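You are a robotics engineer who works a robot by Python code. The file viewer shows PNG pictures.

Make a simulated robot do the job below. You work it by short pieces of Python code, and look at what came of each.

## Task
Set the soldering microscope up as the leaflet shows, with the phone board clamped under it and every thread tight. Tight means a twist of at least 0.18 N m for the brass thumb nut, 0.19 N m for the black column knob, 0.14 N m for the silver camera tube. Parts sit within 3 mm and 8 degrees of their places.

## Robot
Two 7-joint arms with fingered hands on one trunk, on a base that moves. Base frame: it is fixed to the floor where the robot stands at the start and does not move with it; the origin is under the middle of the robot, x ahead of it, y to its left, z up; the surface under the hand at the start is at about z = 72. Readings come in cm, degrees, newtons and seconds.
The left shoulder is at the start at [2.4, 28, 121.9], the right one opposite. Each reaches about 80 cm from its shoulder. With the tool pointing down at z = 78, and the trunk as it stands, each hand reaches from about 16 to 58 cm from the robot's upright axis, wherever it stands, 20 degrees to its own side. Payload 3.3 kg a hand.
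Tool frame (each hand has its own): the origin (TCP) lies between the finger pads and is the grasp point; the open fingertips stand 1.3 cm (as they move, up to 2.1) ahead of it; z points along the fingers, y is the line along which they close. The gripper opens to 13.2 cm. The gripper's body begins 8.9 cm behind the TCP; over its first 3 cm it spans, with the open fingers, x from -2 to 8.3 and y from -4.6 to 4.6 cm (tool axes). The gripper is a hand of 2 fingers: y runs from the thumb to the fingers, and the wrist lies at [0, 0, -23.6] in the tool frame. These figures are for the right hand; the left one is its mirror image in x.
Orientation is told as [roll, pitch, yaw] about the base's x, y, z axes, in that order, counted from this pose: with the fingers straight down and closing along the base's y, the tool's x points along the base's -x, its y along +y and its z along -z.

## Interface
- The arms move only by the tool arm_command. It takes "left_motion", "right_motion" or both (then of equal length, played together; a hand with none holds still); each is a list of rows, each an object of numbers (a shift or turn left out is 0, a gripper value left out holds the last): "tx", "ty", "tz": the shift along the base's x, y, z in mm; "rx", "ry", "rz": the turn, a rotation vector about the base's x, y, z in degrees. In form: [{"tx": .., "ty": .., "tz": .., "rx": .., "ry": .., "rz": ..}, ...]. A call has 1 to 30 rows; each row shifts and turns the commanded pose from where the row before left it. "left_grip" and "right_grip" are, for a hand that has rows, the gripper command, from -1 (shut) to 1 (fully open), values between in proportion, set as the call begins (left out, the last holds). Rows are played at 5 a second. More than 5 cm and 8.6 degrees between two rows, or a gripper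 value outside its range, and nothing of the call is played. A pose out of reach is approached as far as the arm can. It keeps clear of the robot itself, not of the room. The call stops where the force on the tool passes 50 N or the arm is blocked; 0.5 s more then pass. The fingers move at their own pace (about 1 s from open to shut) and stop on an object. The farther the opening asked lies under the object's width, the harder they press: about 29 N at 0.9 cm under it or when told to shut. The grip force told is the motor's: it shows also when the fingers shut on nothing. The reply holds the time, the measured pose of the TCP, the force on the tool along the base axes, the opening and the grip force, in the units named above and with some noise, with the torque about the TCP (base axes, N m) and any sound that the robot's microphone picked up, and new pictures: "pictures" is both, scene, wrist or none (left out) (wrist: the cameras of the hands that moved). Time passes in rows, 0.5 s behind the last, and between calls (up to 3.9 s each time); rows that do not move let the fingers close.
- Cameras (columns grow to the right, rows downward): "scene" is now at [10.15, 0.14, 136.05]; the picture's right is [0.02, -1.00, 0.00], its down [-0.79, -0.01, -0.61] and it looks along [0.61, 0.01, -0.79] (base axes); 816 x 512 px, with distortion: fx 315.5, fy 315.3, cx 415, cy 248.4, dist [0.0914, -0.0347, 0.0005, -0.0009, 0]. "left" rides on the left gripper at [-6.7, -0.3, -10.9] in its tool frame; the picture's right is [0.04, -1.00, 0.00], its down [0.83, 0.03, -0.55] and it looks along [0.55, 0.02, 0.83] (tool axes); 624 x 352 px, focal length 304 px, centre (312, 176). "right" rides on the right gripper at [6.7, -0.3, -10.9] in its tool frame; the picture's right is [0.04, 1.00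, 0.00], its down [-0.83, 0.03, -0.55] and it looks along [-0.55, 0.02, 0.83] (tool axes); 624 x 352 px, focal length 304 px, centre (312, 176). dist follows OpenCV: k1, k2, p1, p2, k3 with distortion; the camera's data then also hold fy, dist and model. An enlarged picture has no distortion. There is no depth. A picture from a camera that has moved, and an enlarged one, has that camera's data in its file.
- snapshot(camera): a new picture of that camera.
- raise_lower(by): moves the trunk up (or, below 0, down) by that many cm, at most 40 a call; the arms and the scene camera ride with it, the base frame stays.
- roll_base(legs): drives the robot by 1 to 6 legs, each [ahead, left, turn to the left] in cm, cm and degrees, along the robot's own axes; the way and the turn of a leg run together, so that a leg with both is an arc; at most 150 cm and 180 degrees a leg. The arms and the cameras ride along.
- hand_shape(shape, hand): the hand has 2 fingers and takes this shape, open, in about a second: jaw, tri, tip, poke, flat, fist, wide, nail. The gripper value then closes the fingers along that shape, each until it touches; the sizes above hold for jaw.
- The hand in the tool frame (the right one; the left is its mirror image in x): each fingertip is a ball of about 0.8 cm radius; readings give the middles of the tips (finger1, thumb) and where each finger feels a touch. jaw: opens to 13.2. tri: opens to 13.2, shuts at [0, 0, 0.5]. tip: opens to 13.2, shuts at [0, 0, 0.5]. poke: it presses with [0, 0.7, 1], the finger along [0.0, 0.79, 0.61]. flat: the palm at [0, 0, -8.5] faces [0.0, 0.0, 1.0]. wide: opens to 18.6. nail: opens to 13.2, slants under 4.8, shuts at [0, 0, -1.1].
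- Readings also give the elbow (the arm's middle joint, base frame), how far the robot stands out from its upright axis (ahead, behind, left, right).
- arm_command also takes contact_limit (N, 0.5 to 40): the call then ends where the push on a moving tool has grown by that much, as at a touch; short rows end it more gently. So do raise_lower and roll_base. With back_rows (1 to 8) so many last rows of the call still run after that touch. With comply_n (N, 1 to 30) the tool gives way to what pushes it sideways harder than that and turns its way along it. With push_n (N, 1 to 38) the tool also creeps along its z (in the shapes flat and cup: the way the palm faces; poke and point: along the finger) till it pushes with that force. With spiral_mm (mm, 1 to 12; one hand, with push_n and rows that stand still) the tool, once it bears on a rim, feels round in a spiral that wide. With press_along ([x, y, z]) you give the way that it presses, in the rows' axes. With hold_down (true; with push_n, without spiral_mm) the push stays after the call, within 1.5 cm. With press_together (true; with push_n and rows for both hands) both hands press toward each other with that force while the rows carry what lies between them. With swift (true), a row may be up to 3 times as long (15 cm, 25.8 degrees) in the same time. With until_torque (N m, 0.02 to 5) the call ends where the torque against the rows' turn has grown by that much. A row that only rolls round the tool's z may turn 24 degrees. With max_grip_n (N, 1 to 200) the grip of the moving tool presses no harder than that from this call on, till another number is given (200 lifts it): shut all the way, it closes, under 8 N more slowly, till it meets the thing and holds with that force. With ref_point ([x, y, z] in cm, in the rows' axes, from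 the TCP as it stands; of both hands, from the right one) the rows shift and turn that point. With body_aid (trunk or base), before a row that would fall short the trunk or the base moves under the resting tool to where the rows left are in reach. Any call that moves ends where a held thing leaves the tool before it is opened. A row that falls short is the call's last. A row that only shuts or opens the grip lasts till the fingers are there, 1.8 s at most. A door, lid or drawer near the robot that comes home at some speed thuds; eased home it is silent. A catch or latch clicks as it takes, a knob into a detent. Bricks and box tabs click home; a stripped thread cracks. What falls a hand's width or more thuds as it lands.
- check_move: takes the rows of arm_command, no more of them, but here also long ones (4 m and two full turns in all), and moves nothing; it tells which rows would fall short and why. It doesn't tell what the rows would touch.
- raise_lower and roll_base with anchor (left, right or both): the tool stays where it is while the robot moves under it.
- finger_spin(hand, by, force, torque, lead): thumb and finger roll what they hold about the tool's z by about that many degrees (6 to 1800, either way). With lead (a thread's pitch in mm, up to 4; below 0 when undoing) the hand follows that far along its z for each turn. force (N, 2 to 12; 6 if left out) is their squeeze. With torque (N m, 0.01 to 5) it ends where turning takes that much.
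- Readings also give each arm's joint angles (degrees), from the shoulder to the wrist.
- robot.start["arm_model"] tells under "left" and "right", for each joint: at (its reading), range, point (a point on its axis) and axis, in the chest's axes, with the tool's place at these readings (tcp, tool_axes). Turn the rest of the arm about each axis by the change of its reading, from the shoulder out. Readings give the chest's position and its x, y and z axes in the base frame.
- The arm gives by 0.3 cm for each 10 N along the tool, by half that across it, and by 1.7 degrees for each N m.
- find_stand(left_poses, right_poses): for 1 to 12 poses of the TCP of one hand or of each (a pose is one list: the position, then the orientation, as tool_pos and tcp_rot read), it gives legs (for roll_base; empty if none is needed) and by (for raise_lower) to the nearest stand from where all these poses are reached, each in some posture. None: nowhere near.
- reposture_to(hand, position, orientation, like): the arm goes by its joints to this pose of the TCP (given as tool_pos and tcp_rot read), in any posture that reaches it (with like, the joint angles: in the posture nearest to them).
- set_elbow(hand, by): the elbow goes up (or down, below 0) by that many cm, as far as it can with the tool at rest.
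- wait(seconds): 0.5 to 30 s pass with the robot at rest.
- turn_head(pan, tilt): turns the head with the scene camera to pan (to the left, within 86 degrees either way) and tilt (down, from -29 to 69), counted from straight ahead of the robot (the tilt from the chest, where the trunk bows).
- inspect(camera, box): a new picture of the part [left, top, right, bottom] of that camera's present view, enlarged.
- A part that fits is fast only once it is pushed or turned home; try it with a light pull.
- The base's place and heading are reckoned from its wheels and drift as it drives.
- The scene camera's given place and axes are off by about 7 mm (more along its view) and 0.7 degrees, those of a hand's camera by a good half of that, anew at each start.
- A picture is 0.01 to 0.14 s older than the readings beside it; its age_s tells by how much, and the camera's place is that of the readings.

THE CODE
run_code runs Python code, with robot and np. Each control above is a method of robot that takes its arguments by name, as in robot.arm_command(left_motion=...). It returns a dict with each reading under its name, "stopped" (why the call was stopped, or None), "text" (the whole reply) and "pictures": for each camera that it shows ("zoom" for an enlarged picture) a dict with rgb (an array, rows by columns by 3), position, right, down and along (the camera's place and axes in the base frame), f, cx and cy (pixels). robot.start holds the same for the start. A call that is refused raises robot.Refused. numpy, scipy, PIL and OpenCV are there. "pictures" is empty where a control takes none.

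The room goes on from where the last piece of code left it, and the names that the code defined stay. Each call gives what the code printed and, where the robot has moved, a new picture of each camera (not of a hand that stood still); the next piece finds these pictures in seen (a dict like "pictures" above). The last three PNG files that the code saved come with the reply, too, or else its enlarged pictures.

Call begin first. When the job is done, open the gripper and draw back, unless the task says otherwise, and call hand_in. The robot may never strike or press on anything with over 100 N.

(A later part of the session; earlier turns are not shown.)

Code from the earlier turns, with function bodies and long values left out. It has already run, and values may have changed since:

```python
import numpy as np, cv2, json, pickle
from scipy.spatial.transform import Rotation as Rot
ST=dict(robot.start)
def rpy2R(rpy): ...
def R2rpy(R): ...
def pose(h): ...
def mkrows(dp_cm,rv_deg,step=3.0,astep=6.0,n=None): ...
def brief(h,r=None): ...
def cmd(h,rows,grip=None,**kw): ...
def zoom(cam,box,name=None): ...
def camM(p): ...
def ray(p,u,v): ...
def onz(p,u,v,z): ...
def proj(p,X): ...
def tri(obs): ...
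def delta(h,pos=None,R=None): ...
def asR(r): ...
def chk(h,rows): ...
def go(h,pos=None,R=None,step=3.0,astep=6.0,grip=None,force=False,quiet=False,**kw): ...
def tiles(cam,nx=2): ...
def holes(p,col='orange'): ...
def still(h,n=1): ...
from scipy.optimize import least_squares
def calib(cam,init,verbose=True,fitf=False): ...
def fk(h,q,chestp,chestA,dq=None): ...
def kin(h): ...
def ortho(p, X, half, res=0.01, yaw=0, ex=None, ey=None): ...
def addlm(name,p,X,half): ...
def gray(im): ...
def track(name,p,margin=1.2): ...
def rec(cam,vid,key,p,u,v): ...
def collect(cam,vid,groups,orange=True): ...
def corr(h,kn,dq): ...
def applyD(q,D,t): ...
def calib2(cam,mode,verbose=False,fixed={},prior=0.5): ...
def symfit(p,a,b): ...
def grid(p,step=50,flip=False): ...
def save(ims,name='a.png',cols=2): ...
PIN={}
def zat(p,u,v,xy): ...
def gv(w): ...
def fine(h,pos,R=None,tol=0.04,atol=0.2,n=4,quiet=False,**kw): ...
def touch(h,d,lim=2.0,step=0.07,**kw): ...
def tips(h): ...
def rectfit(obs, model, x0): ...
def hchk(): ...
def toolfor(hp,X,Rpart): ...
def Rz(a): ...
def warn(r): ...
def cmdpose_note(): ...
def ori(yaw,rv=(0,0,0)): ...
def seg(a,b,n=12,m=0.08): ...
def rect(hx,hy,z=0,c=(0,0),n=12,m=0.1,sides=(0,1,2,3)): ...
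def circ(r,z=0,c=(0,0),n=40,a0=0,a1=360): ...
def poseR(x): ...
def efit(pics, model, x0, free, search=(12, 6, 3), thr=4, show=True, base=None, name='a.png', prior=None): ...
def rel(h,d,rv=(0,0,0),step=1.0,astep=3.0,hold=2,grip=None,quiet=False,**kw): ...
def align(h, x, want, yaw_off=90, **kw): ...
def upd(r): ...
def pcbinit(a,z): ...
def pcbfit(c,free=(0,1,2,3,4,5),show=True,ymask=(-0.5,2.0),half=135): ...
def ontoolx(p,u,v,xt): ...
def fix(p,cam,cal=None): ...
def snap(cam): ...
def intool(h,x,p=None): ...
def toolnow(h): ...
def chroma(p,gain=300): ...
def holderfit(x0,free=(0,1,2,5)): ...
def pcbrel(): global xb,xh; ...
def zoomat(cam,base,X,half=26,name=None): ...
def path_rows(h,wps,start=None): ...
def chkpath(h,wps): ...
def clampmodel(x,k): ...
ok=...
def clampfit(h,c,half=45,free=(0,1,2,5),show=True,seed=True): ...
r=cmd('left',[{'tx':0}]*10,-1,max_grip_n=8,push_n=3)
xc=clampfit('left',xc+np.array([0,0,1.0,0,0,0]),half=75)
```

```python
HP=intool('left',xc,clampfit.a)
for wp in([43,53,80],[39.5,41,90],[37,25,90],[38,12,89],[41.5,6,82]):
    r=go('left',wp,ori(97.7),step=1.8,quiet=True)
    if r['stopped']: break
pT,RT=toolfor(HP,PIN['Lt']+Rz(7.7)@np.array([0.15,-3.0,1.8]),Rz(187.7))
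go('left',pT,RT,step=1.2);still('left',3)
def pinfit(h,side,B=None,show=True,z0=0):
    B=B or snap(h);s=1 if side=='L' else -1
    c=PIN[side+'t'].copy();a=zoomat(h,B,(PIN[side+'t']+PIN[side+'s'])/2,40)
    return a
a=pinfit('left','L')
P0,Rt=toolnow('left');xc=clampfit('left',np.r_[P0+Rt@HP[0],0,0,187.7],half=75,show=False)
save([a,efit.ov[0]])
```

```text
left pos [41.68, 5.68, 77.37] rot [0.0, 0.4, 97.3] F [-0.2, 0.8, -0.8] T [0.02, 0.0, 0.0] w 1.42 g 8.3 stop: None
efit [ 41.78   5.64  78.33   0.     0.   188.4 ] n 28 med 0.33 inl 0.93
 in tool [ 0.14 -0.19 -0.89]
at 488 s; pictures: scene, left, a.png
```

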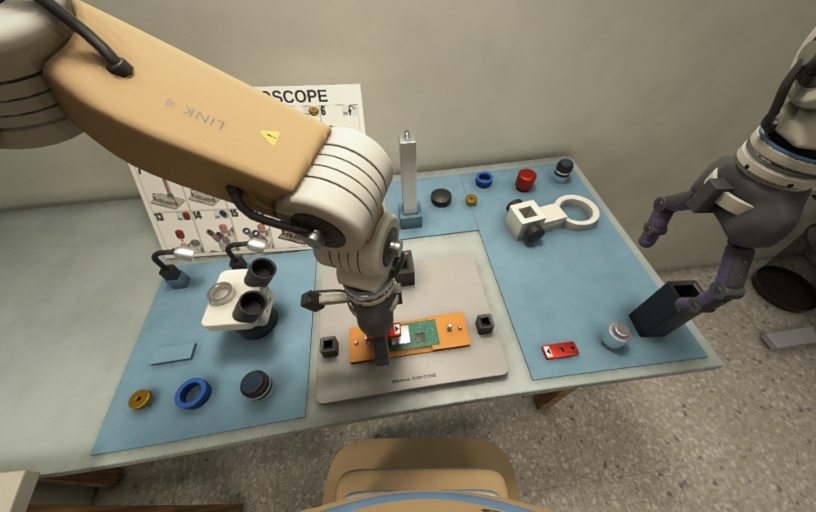

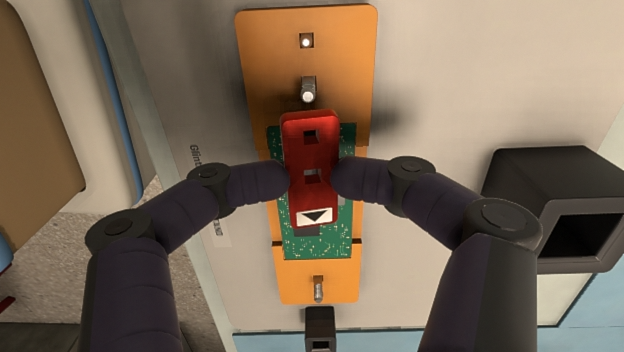

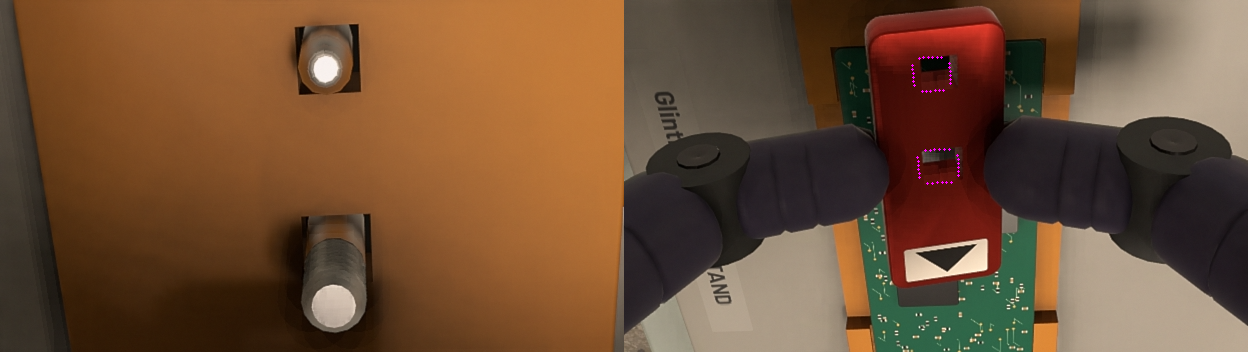

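```python
def clampmodel(x,k):
    return np.vstack([rect(0.35,0.35,n=6,m=0.2),rect(0.3,0.3,c=(0,-1.8),n=6,m=0.2),rect(0.8,0.41,c=(0,2.2),n=7,m=0.2),seg([0,2.5,0],[0.6,1.9,0],5,0.25),seg([0,2.5,0],[-0.6,1.9,0],5,0.25)])
B=snap('left');a=zoomat('left',B,xc[:3],66);S=snap('scene');s1=zoomat('scene',S,xc[:3],22)
print(ST['left_fingertips'],ST.get('left_touch'))
save([cv2.resize(np.clip(a['rgb']*1.6,0,255).astype(np.uint8),None,fx=1.3,fy=1.3),s1])
```

```text
[[0.05, 1.42, -1.03], [-0.02, -1.81, -1.09]] [[0.08, 0.93, -0.48], [-0.03, -1.28, -0.24]]
at 488 s; pictures: a.png
```

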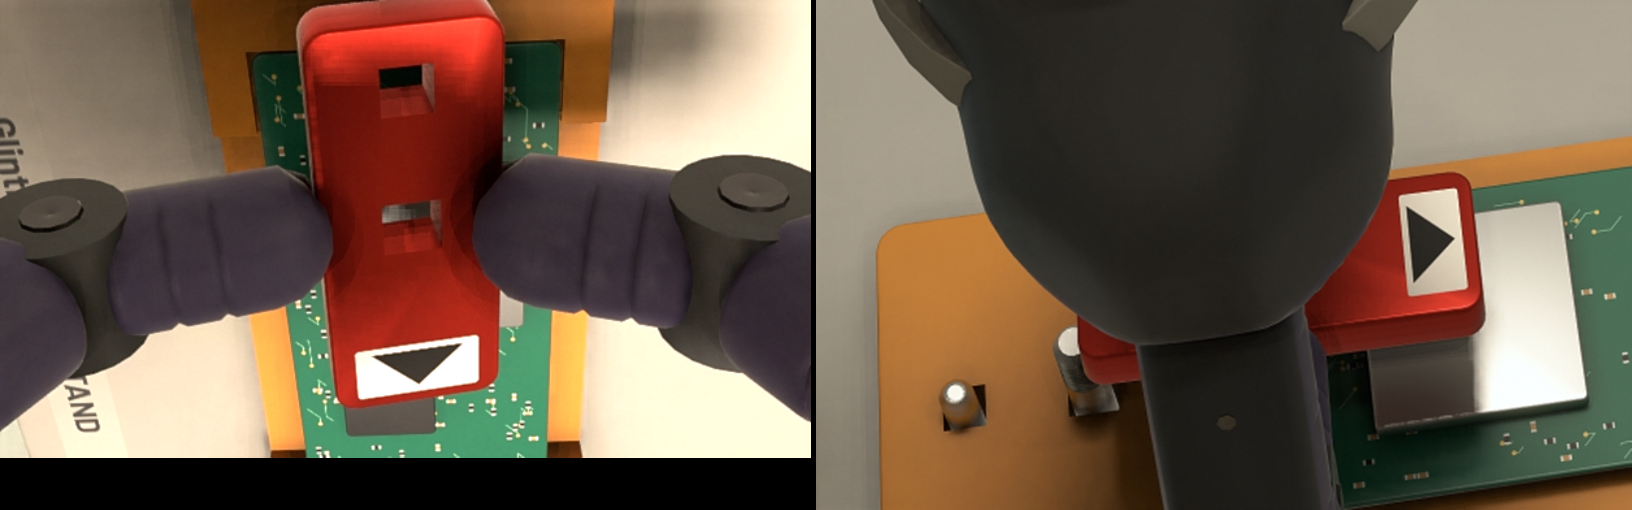

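```python
pts=[((356,351),(0.8,1.79,0)),((479,337),(-0.8,1.79,0)),((479,384),(-0.8,2.61,0)),((359,399),(0.8,2.61,0)),((419,383),(0,2.5,0)),((381,206),(0.35,-0.35,0)),((441,200),(-0.35,-0.35,0)),((441,248),(-0.35,0.35,0)),((383,254),(0.35,0.35,0)),((378,68),(0.3,-2.1,0)),((434,63),(-0.3,-2.1,0)),((434,113),(-0.3,-1.5,0)),((380,118),(0.3,-1.5,0))]
def pnp(p,pts,x0,sc=1.0):
    f=lambda x:np.concatenate([proj(p,x[:3]+poseR(x)@np.array(m,float))[0]-np.array(uv)/sc for uv,m in pts])
    s=least_squares(f,x0);print('pnp',s.x,np.sqrt(np.mean(s.fun**2)).round(2));return s.x
x=pnp(a,pts,xc,1.3)
xc=efit([a],clampmodel,x,range(6),search=(3,2),thr=3,show=False);print(intool('left',xc,a)[0], poseR(xc)[:,2])
b=zoomat('left',B,(PIN['Lt']+PIN['Ls'])/2,40)
xp=efit([b],lambda x,k:np.vstack([circ(0.2,0,n=24),circ(0.125,-1.18,c=(0,1.8),n=16)]),np.r_[onz(b,333,306,76.8),0,0,7.7],[0,1,5],search=(10,5,3),show=False)
save([efit.ov[0]]);print(onz(b,333,306,76.8),onz(b,325,68,75.62))
```

```text
pnp [ 41.86   5.69  78.39  -0.13  -7.5  187.19] 0.51
efit [ 41.85   5.71  78.42  -0.62  -9.58 187.05] n 83 med 0.17 inl 1.0
[ 0.08 -0.27 -0.98] [0.17 0.01 0.99]
efit [41.41  8.47 76.8   0.    0.    6.97] n 40 med 0.12 inl 0.88
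[41.41  8.47 76.8 ] [41.18 10.27 75.62]
at 488 s; pictures: a.png
```

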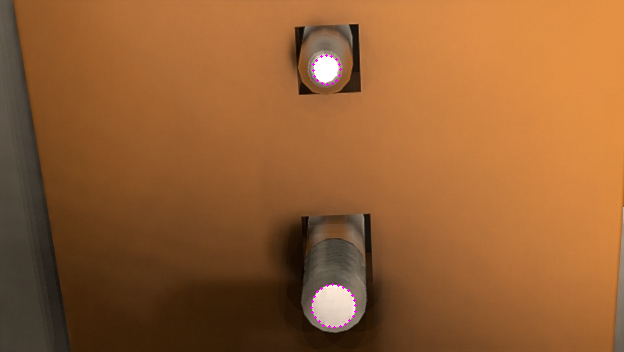

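```python
def movepart(h,xnow,P0Rt,X,Rp,**kw):
    # relative move that takes the held part from its seen pose to (X,Rp)
    P0,Rt=P0Rt;hp=(Rt.T@(xnow[:3]-P0),Rt.T@poseR(xnow))
    pT,RT=toolfor(hp,X,Rp);rv=Rot.from_matrix(RT@Rt.T).as_rotvec(degrees=True)
    if np.linalg.norm(rv)<0.3: rv*=0;pT=P0+np.array(X)-xnow[:3]
    return rel(h,pT-P0,rv,**kw),hp
def partx(h,hp,B):
    P0,Rt=B['tool'];R=Rt@hp[1];yaw=np.degrees(np.arctan2(-R[0,1],R[1,1]));rv=Rot.from_matrix(Rz(yaw).T@R).as_rotvec(degrees=True)
    return np.r_[P0+Rt@hp[0],rv[0],rv[1],yaw]
XL=np.array([41.41,8.47,76.8])
r,HP=movepart('left',xc,a['tool'],XL+[0,0,1.3],Rz(187.5),step=0.6,astep=2,contact_limit=2)
B=snap('left');xc=partx('left',HP,B);a=zoomat('left',B,xc[:3],66)
xc=efit([a],clampmodel,xc,range(6),search=(5,3,2),thr=3,show=False);ov=efit.ov;print(intool('left',xc,a)[0]);tips('left')
S=snap('scene');save([ov[0],zoomat('scene',S,xc[:3],22)])
```

```text
left pos [41.41, 8.42, 77.06] rot [-9.2, 1.1, 97.7] F [0.0, -0.1, -0.3] T [0.0, -0.02, 0.0] w 1.42 g 7.8 stop: None
efit [  41.45    8.44   78.12    0.34   -0.13 -172.48] n 85 med 0.17 inl 1.0
[ 0.1  -0.26 -0.94]
 tips [[0.05, 1.42, -1.03], [-0.02, -1.81, -1.09]] [('left_touch', [[0.02, 0.87, -0.51], [0.02, -1.33, -0.26]])]
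at 489 s; pictures: scene, left, a.png
```

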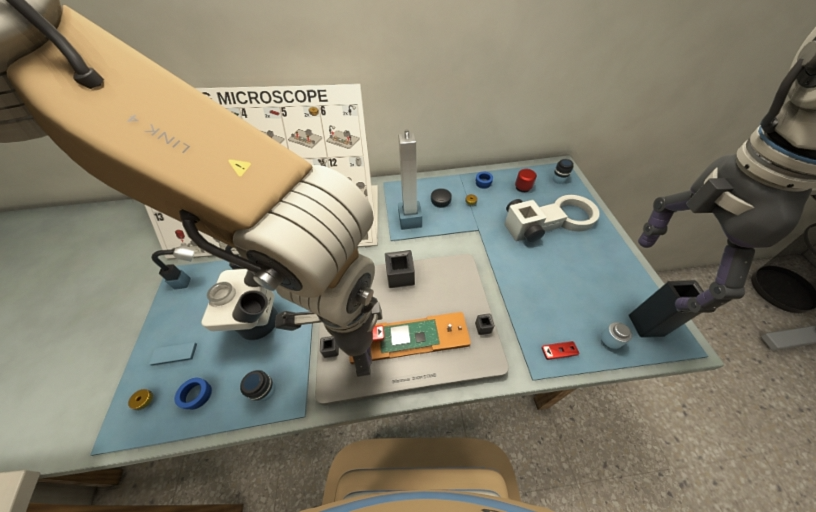

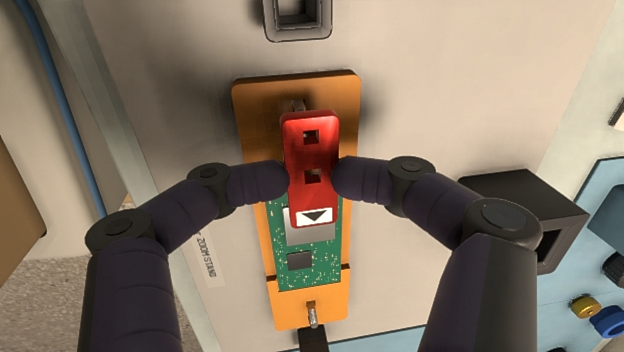

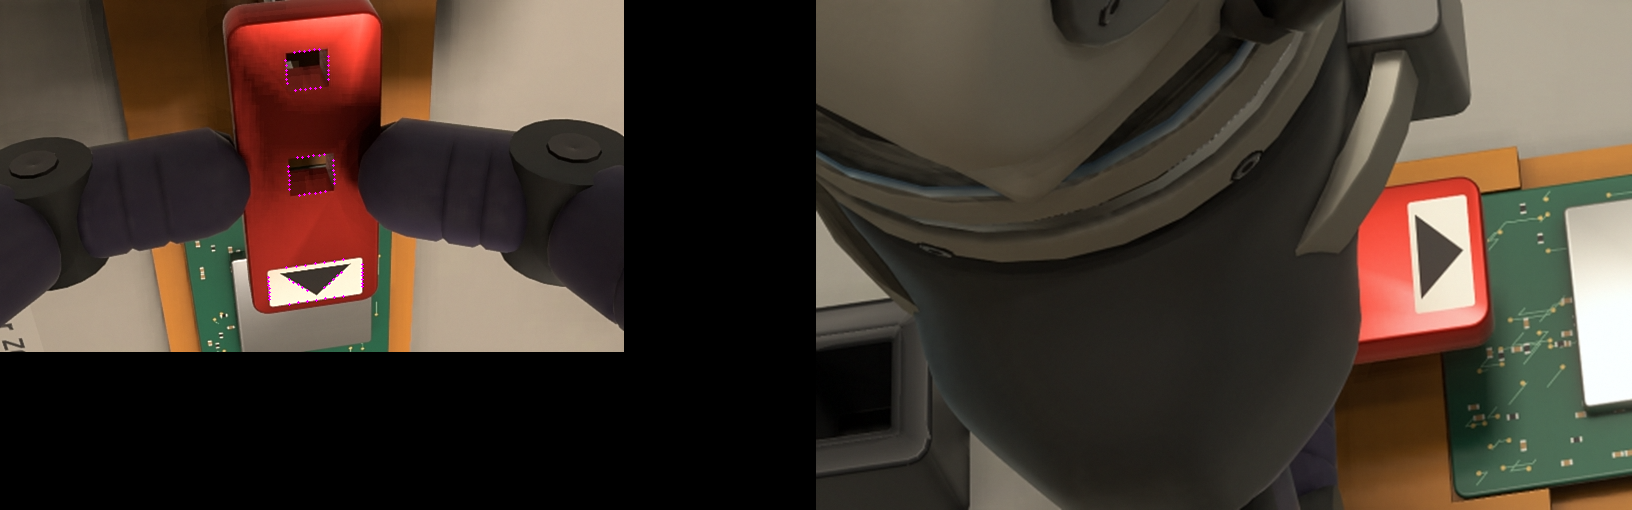

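```python
def holderend(h,B,s,x0,show=False):
    c=x0[:3]+Rz(x0[5])@np.array([0,s*8.3,0]);a=zoomat(h,B,c,62)
    M=np.vstack([seg([2.9,s*6.3,0],[2.9,s*9.2,0],14),seg([-2.9,s*6.3,0],[-2.9,s*9.2,0],14),rect(0.3,0.3,c=(0,s*8.6),sides=(0 if s>0 else 2,),n=8,m=0.15)[:0],seg([-2.3,s*9.8,0],[2.3,s*9.8,0],20)])
    q=dict(a);im=a['rgb'].astype(np.float32);q['rgb']=np.repeat(np.clip((im[...,0]-im[...,2])*2,0,255)[...,None],3,2).astype(np.uint8)
    x=efit([q],M,x0,[0,1,5],search=(14,6,3),show=show,prior={5:0.05});holderend.a=a
    return x
xh=holderend('left',B,1,np.array([42.33,1.72,75.03,0,0,7.6]));ov=efit.ov
print('stud by holder',xh[:3]+Rz(7.6)@np.array([-0.04,6.8,0]),'clamp',xc[:3])
print('hole edge',Rz(7.6).T@(onz(B,297,99,75.03)-xh[:3]))
save([ov[0],holderend.a])
```

```text
efit [42.28  1.77 75.03  0.    0.    7.59] n 49 med 0.22 inl 1.0
stud by holder [41.34  8.5  75.03] clamp [41.45  8.44 78.12]
hole edge [-0.06  8.91  0.  ]
at 489 s; pictures: a.png
```

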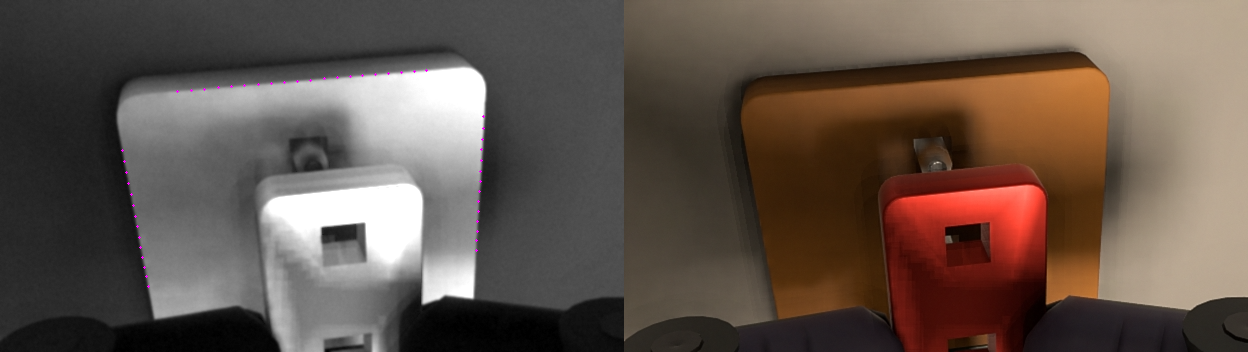

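```python
a2=holderend.a;sp=onz(a2,935-624,167,75.62);print('short pin',sp,'-> stud',sp-Rz(7.6)@np.array([0,1.8,0]))
rel('left',[-0.11,0.05,-0.3],step=0.15,contact_limit=1.5)
r=touch('left',[0,0,-1.0],lim=1.5,step=0.06);tips('left')
B=snap('left');xc=partx('left',HP,B);a=zoomat('left',B,xc[:3],66)
xc=efit([a],clampmodel,xc,range(6),search=(5,3,2),thr=3,show=False);print(intool('left',xc,a)[0]);save([a])
```

```text
short pin [41.1  10.32 75.62] -> stud [41.34  8.53 75.62]
left pos [41.28, 8.32, 76.81] rot [-9.2, 1.1, 97.7] F [0.1, 0.1, -1.1] T [0.0, 0.01, -0.02] w 1.42 g 8.0 stop: None
left pos [41.17, 8.55, 76.5] rot [-9.2, 1.1, 97.7] F [0.3, -1.1, 1.0] T [-0.01, 0.0, -0.02] w 1.39 g 7.8 stop: stopped in row 7 (left hand): the force on the tool changed by as much as was asked; the commanded pose now lies on the row's line, as far along as the tool got
 tips [[0.05, 1.42, -1.03], [-0.02, -1.81, -1.09]] [('left_touch', [[0.05, 0.89, -0.52], [0.04, -1.33, -0.31]])]
efit [  41.25    8.51   77.47    0.66    0.45 -172.45] n 85 med 0.17 inl 1.0
[ 0.12 -0.26 -0.93]
at 492 s; pictures: scene, left, a.png
```

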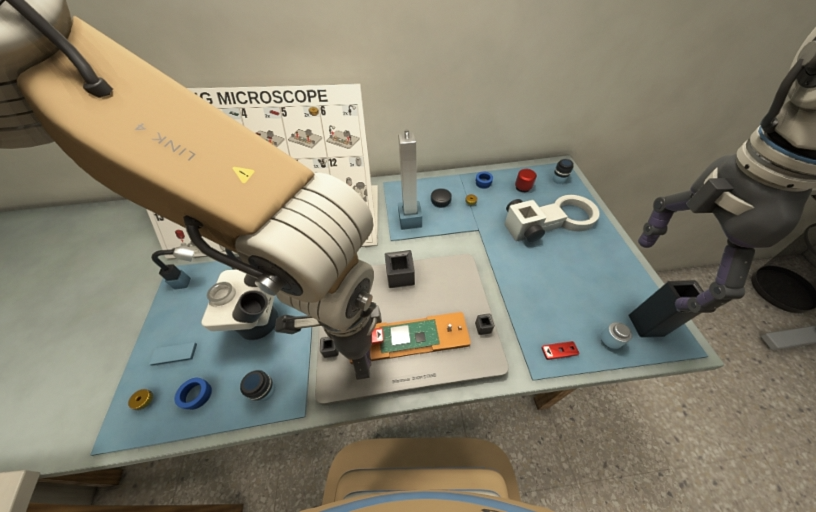

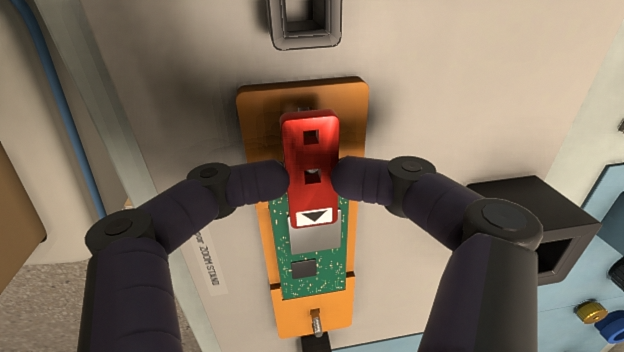

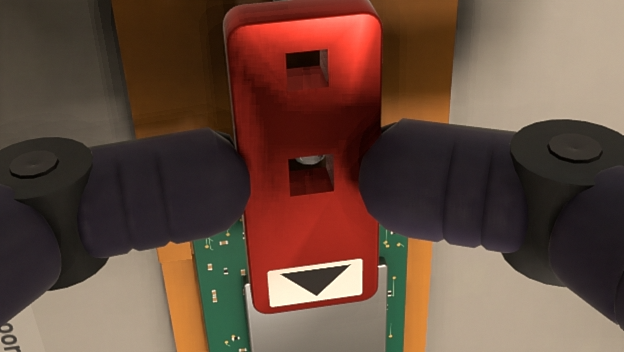

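```python
rel('left',[0.06,-0.07,0],quiet=True)
r=touch('left',[0,0,-1.9],lim=2.5,step=0.07);tips('left')
B=snap('left');xc=partx('left',HP,B);a=zoomat('left',B,xc[:3],66)
xc=efit([a],clampmodel,xc,range(6),search=(5,3,2),thr=3,show=False);print(intool('left',xc,a)[0]);save([a])
```

```text
left pos [41.38, 8.52, 74.89] rot [-9.6, 1.1, 97.7] F [-0.2, -0.1, 0.9] T [-0.03, 0.01, -0.01] w 1.4 g 8.2 stop: stopped in row 28 (left hand): the force on the tool changed by as much as was asked; the commanded pose now lies on the row's line, as far along as the tool got
 tips [[-0.02, 1.38, -1.08], [-0.02, -1.81, -1.09]] [('left_touch', [[0.04, 1.05, -0.4], [0.02, -1.41, -0.31]])]
efit [  41.38    8.37   75.82   -0.08    0.41 -172.37] n 83 med 0.18 inl 0.99
[ 0.09 -0.28 -0.98]
at 499 s; pictures: scene, left, a.png
```

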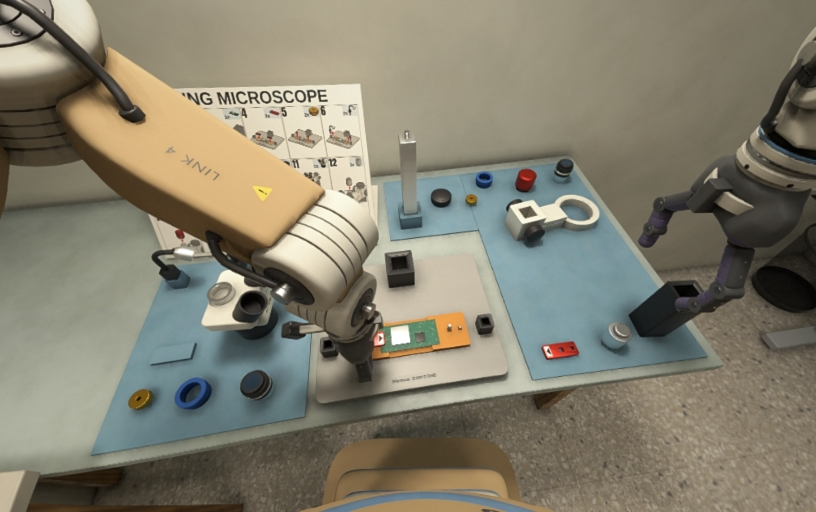

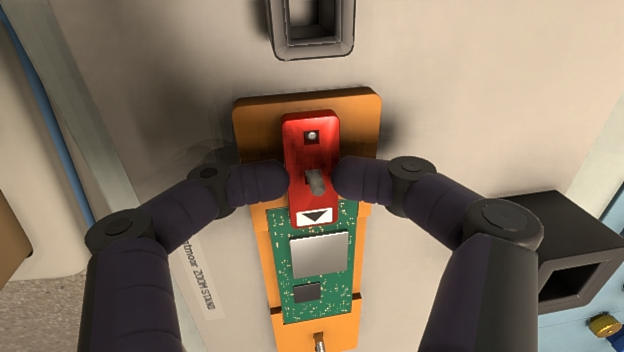

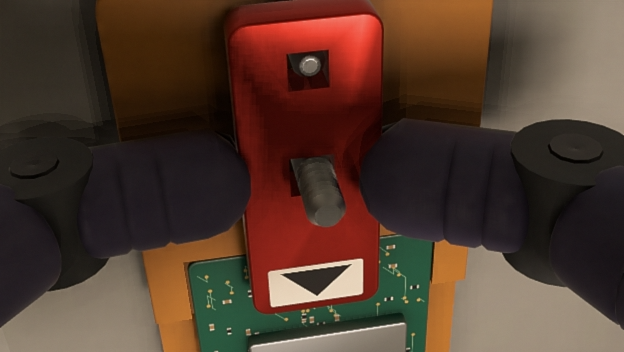

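```python
r=cmd('left',[{'tx':0}]*5,gv(3.3));warn(r)
rel('left',[-0.3,0,3],step=0.7,quiet=True)
go('left',[39,10,89],ori(97.7),quiet=True);go('left',[37,25,91],ori(97.7),quiet=True);go('left',[40,42,89],ori(97.7))
upd(robot.hand_shape(shape='nail',hand='right'))
go('right',[40.5,-23.2,84],ori(97.7),grip=gv(3.4),quiet=True)
go('right',[40.5,-23.2,77],ori(97.7),step=2);still('right',2)
xc=clampfit('right',[40.55,-23.2,73.25,0,0,7.7],half=60)
```

```text
left pos [39.93, 41.86, 89.01] rot [0.3, 0.2, 97.7] F [-0.7, -0.2, -0.3] T [0.01, -0.02, -0.02] w 3.24 g 0.0 stop: None
right pos [40.5, -23.09, 77.19] rot [0.0, 0.0, 97.6] F [-0.2, -0.2, -0.8] T [-0.03, -0.02, -0.03] w 3.51 g 0.1 stop: None
efit [ 40.49 -23.09  73.25   0.     0.     8.51] n 86 med 0.26 inl 1.0
 in tool [ 0.24 -0.14  3.79]
at 513 s; pictures: scene, right, left, a.png
```

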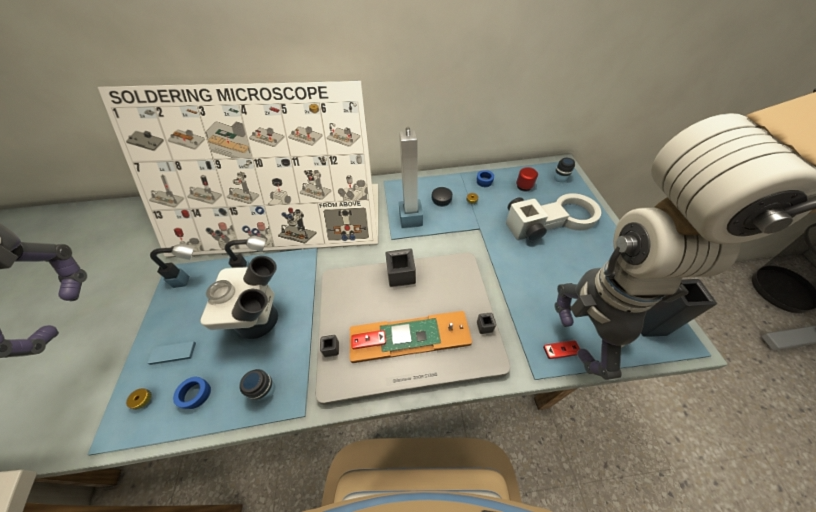

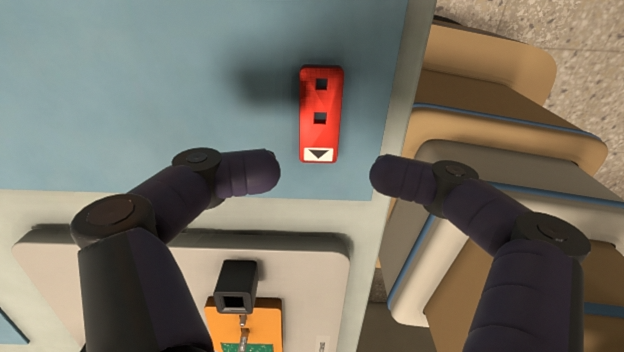

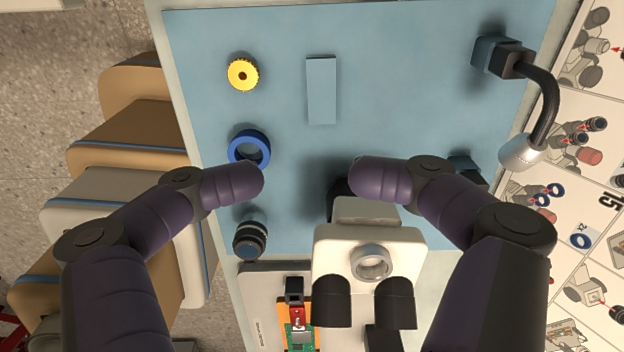

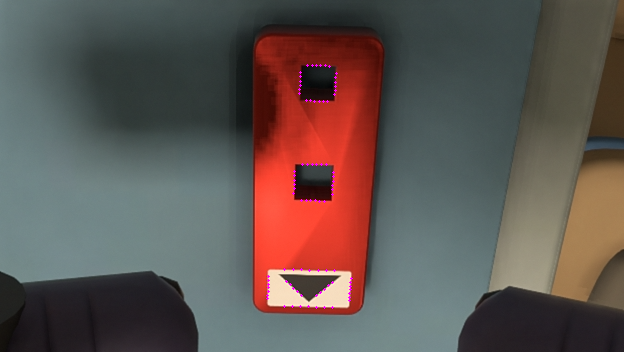

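```python
align('right',xc,[0.0,-0.05,-0.3],yaw_off=90,step=1,contact_limit=3)
r=touch('right',[0,0,-1.2],lim=1.5,step=0.06);tips('right')
rel('right',[0,0,0.27],quiet=True)
r=cmd('right',[{'tx':0}]*12,-1,max_grip_n=9);warn(r);brief('right');tips('right')
rel('right',[0,0,1.2],step=0.25);tips('right')
upd(robot.wait(seconds=3));tips('right')
xc=clampfit('right',xc+np.array([0,0,1.1,0,0,0]),half=70,free=range(6))
```

```text
right pos [40.55, -23.05, 73.05] rot [-0.1, 0.1, 98.7] F [-0.4, 0.5, 0.1] T [0.01, -0.01, -0.01] w 3.51 g 0.0 stop: None
right pos [40.52, -23.21, 72.02] rot [-0.1, 0.1, 98.7] F [-0.7, -0.1, 1.6] T [-0.05, 0.04, -0.02] w 3.52 g 0.0 stop: stopped in row 15 (right hand): the force on the tool changed by as much as was asked; the commanded pose now lies on the row's line, as far along as the tool got
 tips [[0.01, 2.55, -1.12], [-0.06, -2.6, -1.16]] [('right_touch', [[-0.06, 1.99, -0.35], [0.05, -2.62, -0.29]])]
right pos [40.54, -23.1, 72.38] rot [-0.1, 0.1, 98.7] F [-0.2, 0.0, 2.1] T [-0.01, 0.01, -0.03] w 1.72 g 5.2 stop: None
 tips [[0.04, 1.49, -1.07], [-0.02, -1.92, -1.17]] [('right_touch', [[-0.06, 0.83, -0.63], [-0.14, -1.3, -0.65]])]
right pos [40.55, -23.12, 73.57] rot [-0.1, 0.1, 98.7] F [-0.4, -0.1, -0.1] T [-0.03, -0.02, 0.02] w 1.46 g 9.9 stop: None
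 tips [[-0.03, 1.41, -1.12], [0.05, -1.81, -1.12]] [('right_touch', [[-0.03, 0.88, -0.45], [-0.02, -1.27, -0.27]])]
 tips [[-0.03, 1.41, -1.12], [0.05, -1.81, -1.12]] [('right_touch', [[-0.03, 0.86, -0.39], [0.01, -1.37, -0.31]])]
efit [ 40.48 -23.2   74.27   0.42   1.43   8.67] n 86 med 0.25 inl 0.97
 in tool [ 0.15 -0.18 -0.76]
at 527 s; pictures: scene, right, a.png
```

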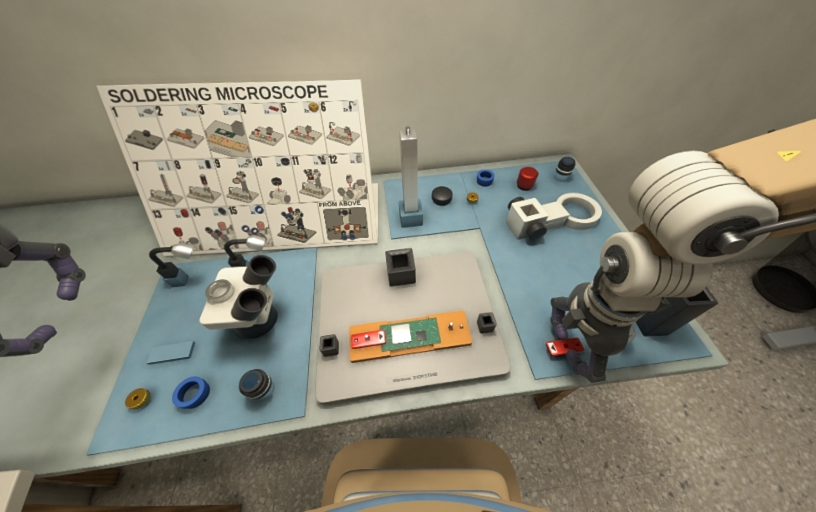

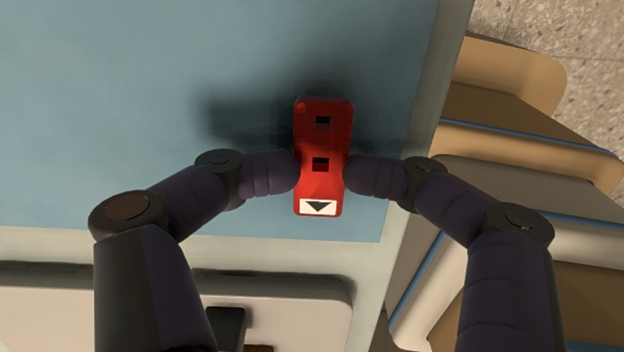

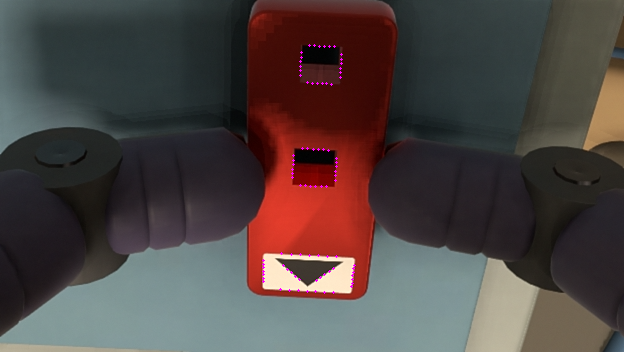

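```python
HP=intool('right',xc,clampfit.a)
go('right',[40.6,-23,80],step=1.8,quiet=True);go('right',[42.8,-8,80],step=1.8,quiet=True)
XR=np.array([43.13,-4.97,76.8])
pT,RT=toolfor(HP,XR+[0,0,1.5],Rz(7.6));go('right',pT,RT,step=0.8,contact_limit=2);still('right',3)
B=snap('right');xc=partx('right',HP,B);a=zoomat('right',B,xc[:3],70)
xc=efit([a],clampmodel,xc,range(6),search=(6,3,2),thr=3,show=False);ov=efit.ov;print(intool('right',xc,a)[0])
xh=holderend('right',B,-1,np.array([42.25,1.75,75.03,0,0,7.6]))
print('stud by holder',xh[:3]+Rz(7.6)@np.array([-0.04,-6.8,0]),'clamp',xc[:3])
save([ov[0],efit.ov[0],holderend.a])
```

```text
right pos [42.92, -4.87, 77.42] rot [-1.5, 0.4, 97.9] F [1.0, 0.3, 0.1] T [0.02, 0.01, 0.0] w 1.38 g 8.8 stop: None
efit [42.8  -5.09 78.36 -0.06 -2.54  7.75] n 85 med 0.14 inl 1.0
[ 0.2  -0.12 -0.79]
efit [42.19  1.65 75.03  0.    0.    7.59] n 49 med 0.17 inl 1.0
stud by holder [43.05 -5.09 75.03] clamp [42.8  -5.09 78.36]
at 534 s; pictures: scene, right, a.png
```

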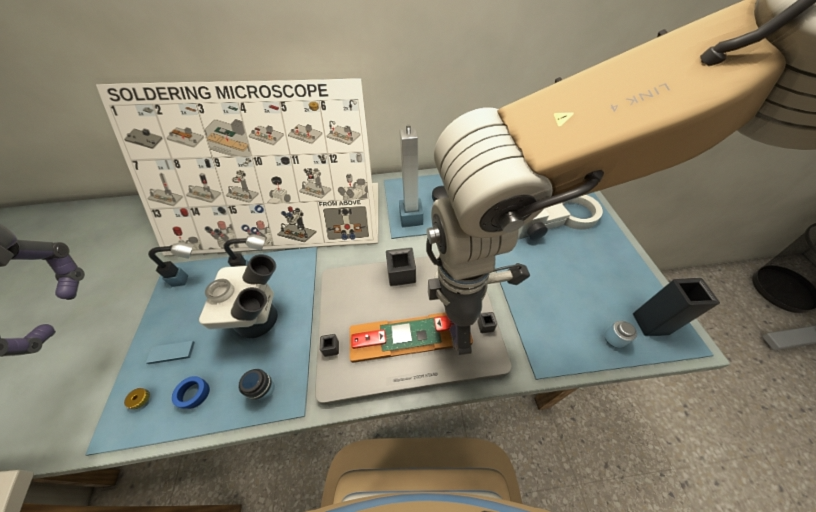

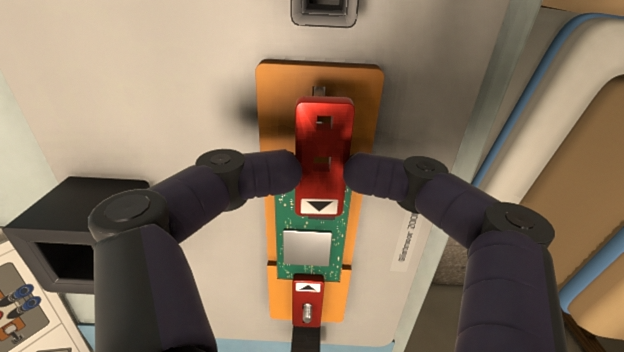

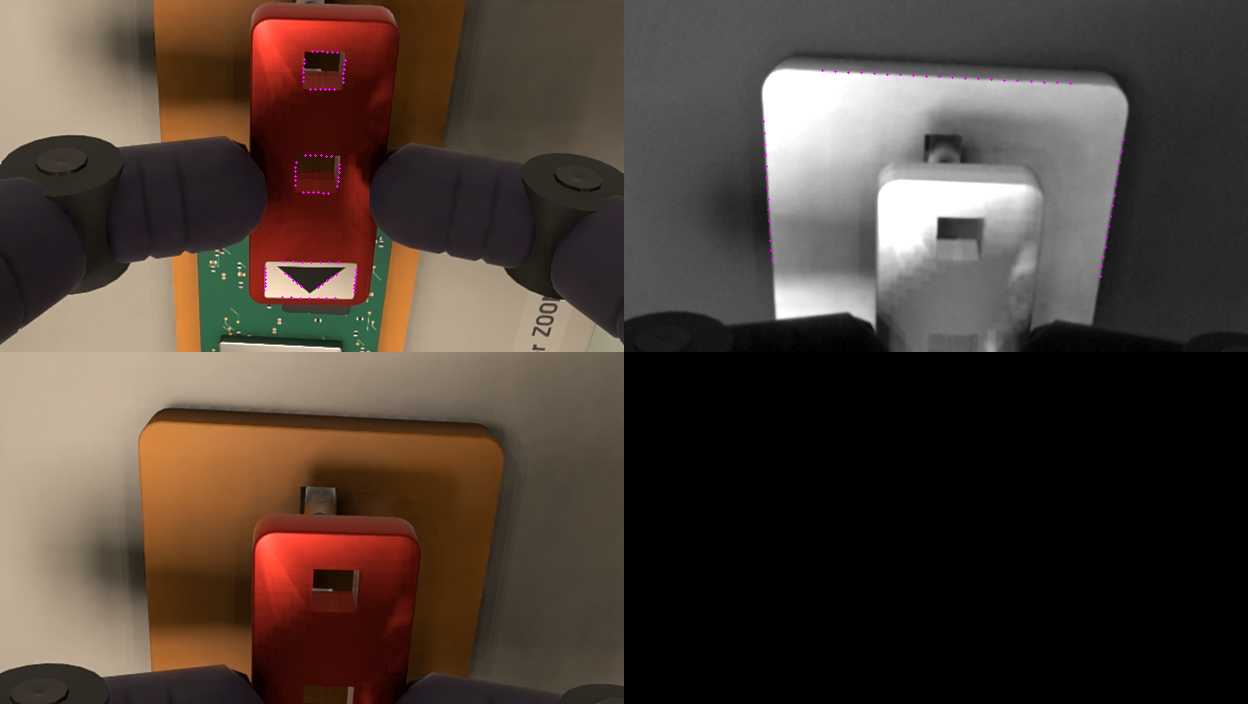

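```python
def clamprel(h,s):
    global xc,xh,a
    B=snap(h);xc=partx(h,HP,B);a=zoomat(h,B,xc[:3],70)
    xc=efit([a],clampmodel,xc,range(6),search=(6,3,2),thr=3,show=None)
    xh=holderend(h,B,s,np.array([42.25,1.7,75.03,0,0,7.6]),show=None)
    T=xh[:3]+Rz(7.6)@np.array([-0.04,s*6.8,0]);bot=xc[:3]+poseR(xc)@np.array([0,0,-0.8]);print('stud',T,'hole bottom',bot,'angles',xc[3:]);return T-bot
r,HP=movepart('right',xc,a['tool'],[43.05,-5.09,77.9],Rz(7.6)@Rot.from_rotvec([0,-1,0],degrees=True).as_matrix(),step=0.3,contact_limit=2)
d=clamprel('right',-1)
if np.linalg.norm(d[:2])>0.07: rel('right',[d[0],d[1],0]);d=clamprel('right',-1)
r=touch('right',[0,0,-2.4],lim=2.5,step=0.07);tips('right');d=clamprel('right',-1);save([a])
```

```text
right pos [43.25, -5.09, 77.26] rot [-0.3, 0.2, 97.2] F [0.8, 0.5, 0.3] T [-0.02, 0.01, 0.0] w 1.37 g 9.2 stop: None
stud [43.13 -5.12 75.03] hole bottom [43.23 -5.04 77.03] angles [-0.11 -1.15  7.27]
right pos [43.11, -4.98, 77.04] rot [-0.3, 0.2, 97.2] F [-0.6, 0.7, -0.8] T [0.0, 0.01, 0.01] w 1.36 g 8.8 stop: None
stud [43.18 -5.12 75.03] hole bottom [43.16 -5.07 77.05] angles [-0.12 -0.61  7.28]
right pos [43.13, -5.0, 75.03] rot [-0.3, 0.2, 97.2] F [-0.1, 0.8, 1.2] T [0.0, 0.0, 0.02] w 1.36 g 8.8 stop: stopped in row 2 (right hand): the force on the tool changed by as much as was asked; the commanded pose now lies on the row's line, as far along as the tool got
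 tips [[-0.06, 1.42, -1.01], [0.05, -1.81, -1.12]] [('right_touch', [[0.0, 0.9, -0.28], [-0.01, -1.28, -0.3]])]
stud [43.04 -5.16 75.03] hole bottom [42.96 -5.09 74.9 ] angles [-0.21 -0.16  7.3 ]
at 543 s; pictures: scene, right, a.png
```

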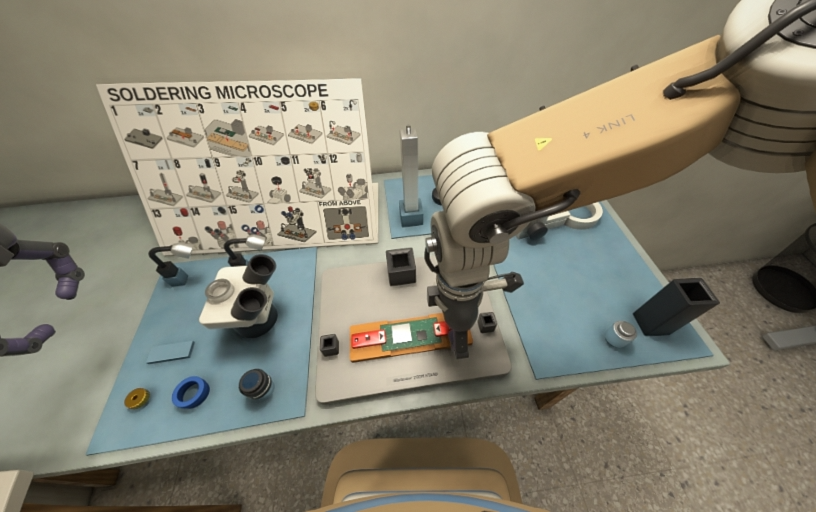

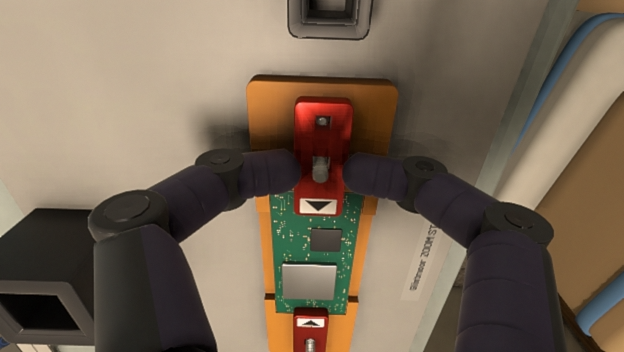

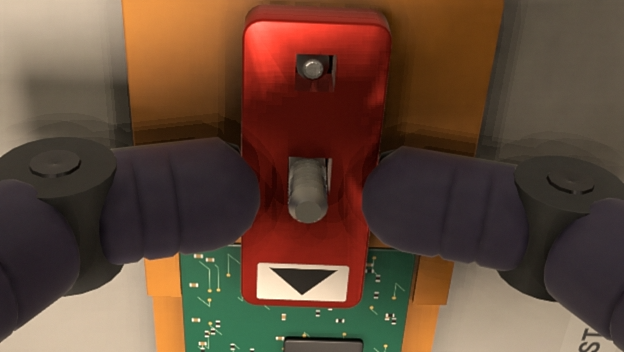

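```python
r=cmd('right',[{'tx':0}]*5,gv(3.3));warn(r)
rel('right',[0,0,5],step=1,quiet=True);still('right',2)
B=snap('right');Q1=[zoomat('right',B,[43.8,-11,77.2],60),zoomat('right',B,[54,2.5,79],70)]
go('right',[44,-17,84],ori(97.7),quiet=True);still('right',2)
B=snap('right');Q2=[zoomat('right',B,[43.8,-11,77.2],60),zoomat('right',B,[54,2.5,79],70)]
go('right',[44,-28,88],ori(97.7))
upd(robot.hand_shape(shape='tip',hand='left'))
go('left',[36,42,82],ori(97.7),grip=gv(4.0),quiet=True)
go('left',[34.4,41.2,77.5],ori(97.7),step=1.5);still('left',2)
B=snap('left');a=zoomat('left',B,[34.4,41.2,74],50)
xn=efit([a],lambda x,k:np.vstack([circ(x[6]),circ(x[7],n=24)]),[34.4,41.16,74.08,0,0,0,1.25,0.38],[0,1],search=(20,10),show=None)
xn=efit([a],lambda x,k:np.vstack([circ(x[6]),circ(x[7],n=24)]),xn,[0,1,6,7],search=(6,3),show=False)
save([efit.ov[0],a,Q2[0],Q1[1]])
```

```text
right pos [43.84, -28.12, 87.64] rot [-0.2, -0.2, 97.9] F [0.3, -0.6, 1.0] T [0.05, 0.01, -0.02] w 2.95 g 0.0 stop: None
left pos [34.54, 41.19, 77.53] rot [0.0, 0.0, 97.7] F [0.3, 0.1, 0.1] T [-0.01, 0.0, 0.01] w 4.01 g 0.1 stop: None
efit [34.37 41.14 74.08  0.    0.    0.    1.25  0.39] n 64 med 0.19 inl 1.0
at 554 s; pictures: scene, right, left, a.png
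```

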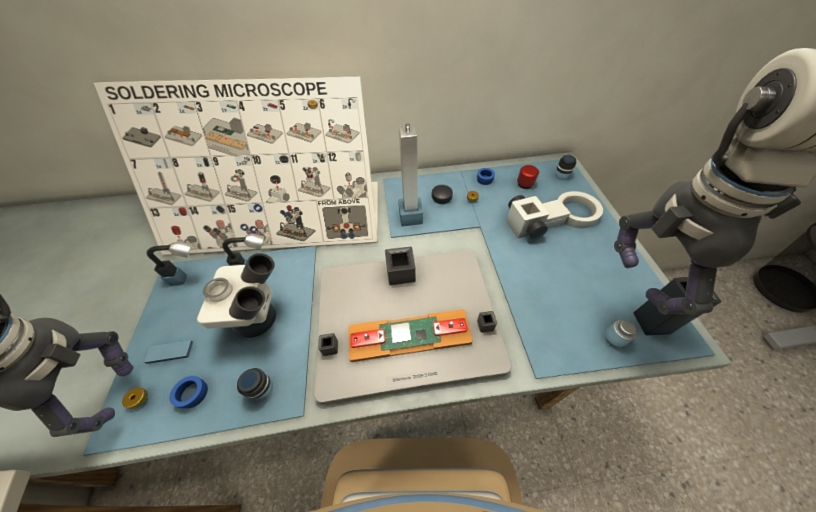

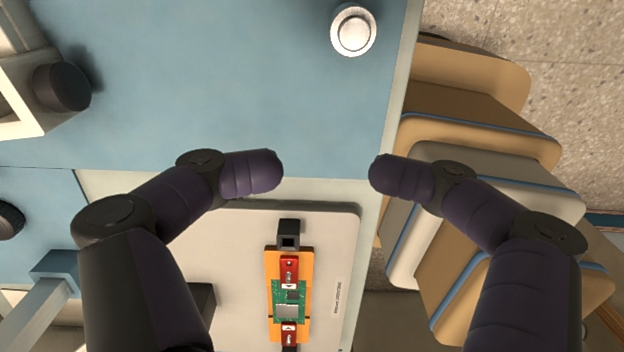

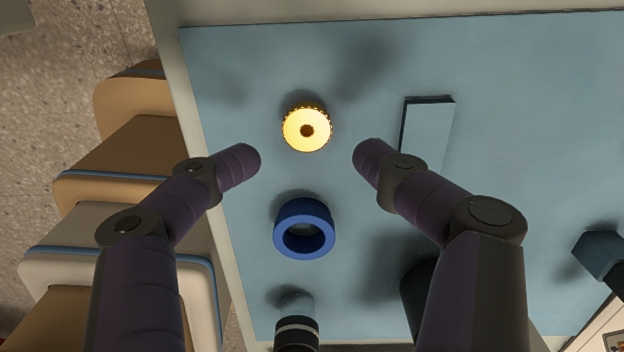

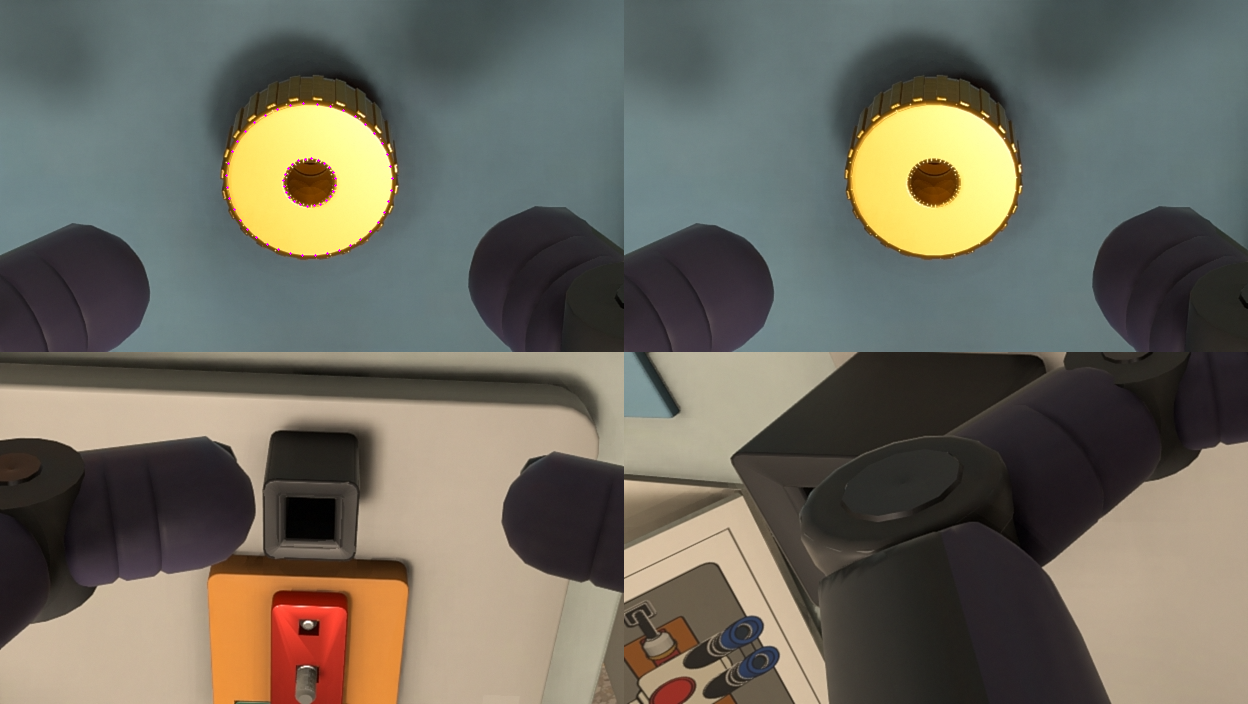

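```python
NUT=np.vstack([circ(1.25),circ(0.39,n=24)])
def nutfit(h,x0,free=(0,1,2),show=True,half=62,search=(14,7,3,2),B=None):
    B=B or snap(h);a=zoomat(h,B,x0[:3],half)
    x=efit([a],NUT,np.array(x0[:6],float),(0,1),search=search[:2],show=None)
    x=efit([a],NUT,x,free,search=search[1:],show=show);print(' in tool',intool(h,x,a)[0]);nutfit.a=a;return x
def alignp(h,X,want,B,**kw):
    P0,Rt=B['tool'];return rel(h,np.array(X[:3])-(P0+Rt@np.array(want,float)),**kw)
cmd('left',[{'tx':0}]*3,gv(3.7))
alignp('left',xn,[0,-0.05,0.8],B,step=1,contact_limit=2)
xn=nutfit('left',xn,show=False)
alignp('left',xn,[0,-0.05,0.03],nutfit.a,step=0.25,contact_limit=2)
xn=nutfit('left',xn);tips('left')
```

```text
left pos [34.4, 41.12, 74.84] rot [0.0, 0.0, 97.7] F [-1.5, -0.2, 0.1] T [-0.02, -0.01, -0.01] w 3.62 g 0.1 stop: None
efit [34.32 41.16 73.99  0.    0.    0.  ] n 64 med 0.19 inl 1.0
 in tool [-0.04 -0.03  0.83]
left pos [34.32, 40.96, 74.05] rot [0.0, 0.0, 97.7] F [-1.0, -0.7, 0.3] T [-0.01, -0.03, -0.01] w 3.62 g 0.1 stop: None
efit [34.29 41.17 74.01  0.    0.    0.  ] n 64 med 0.22 inl 1.0
 in tool [-0.09 -0.1  -0.07]
 tips [[-0.02, 2.58, 0.5], [0.03, -2.63, 0.51]] []
at 558 s; pictures: scene, left, a.png
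```

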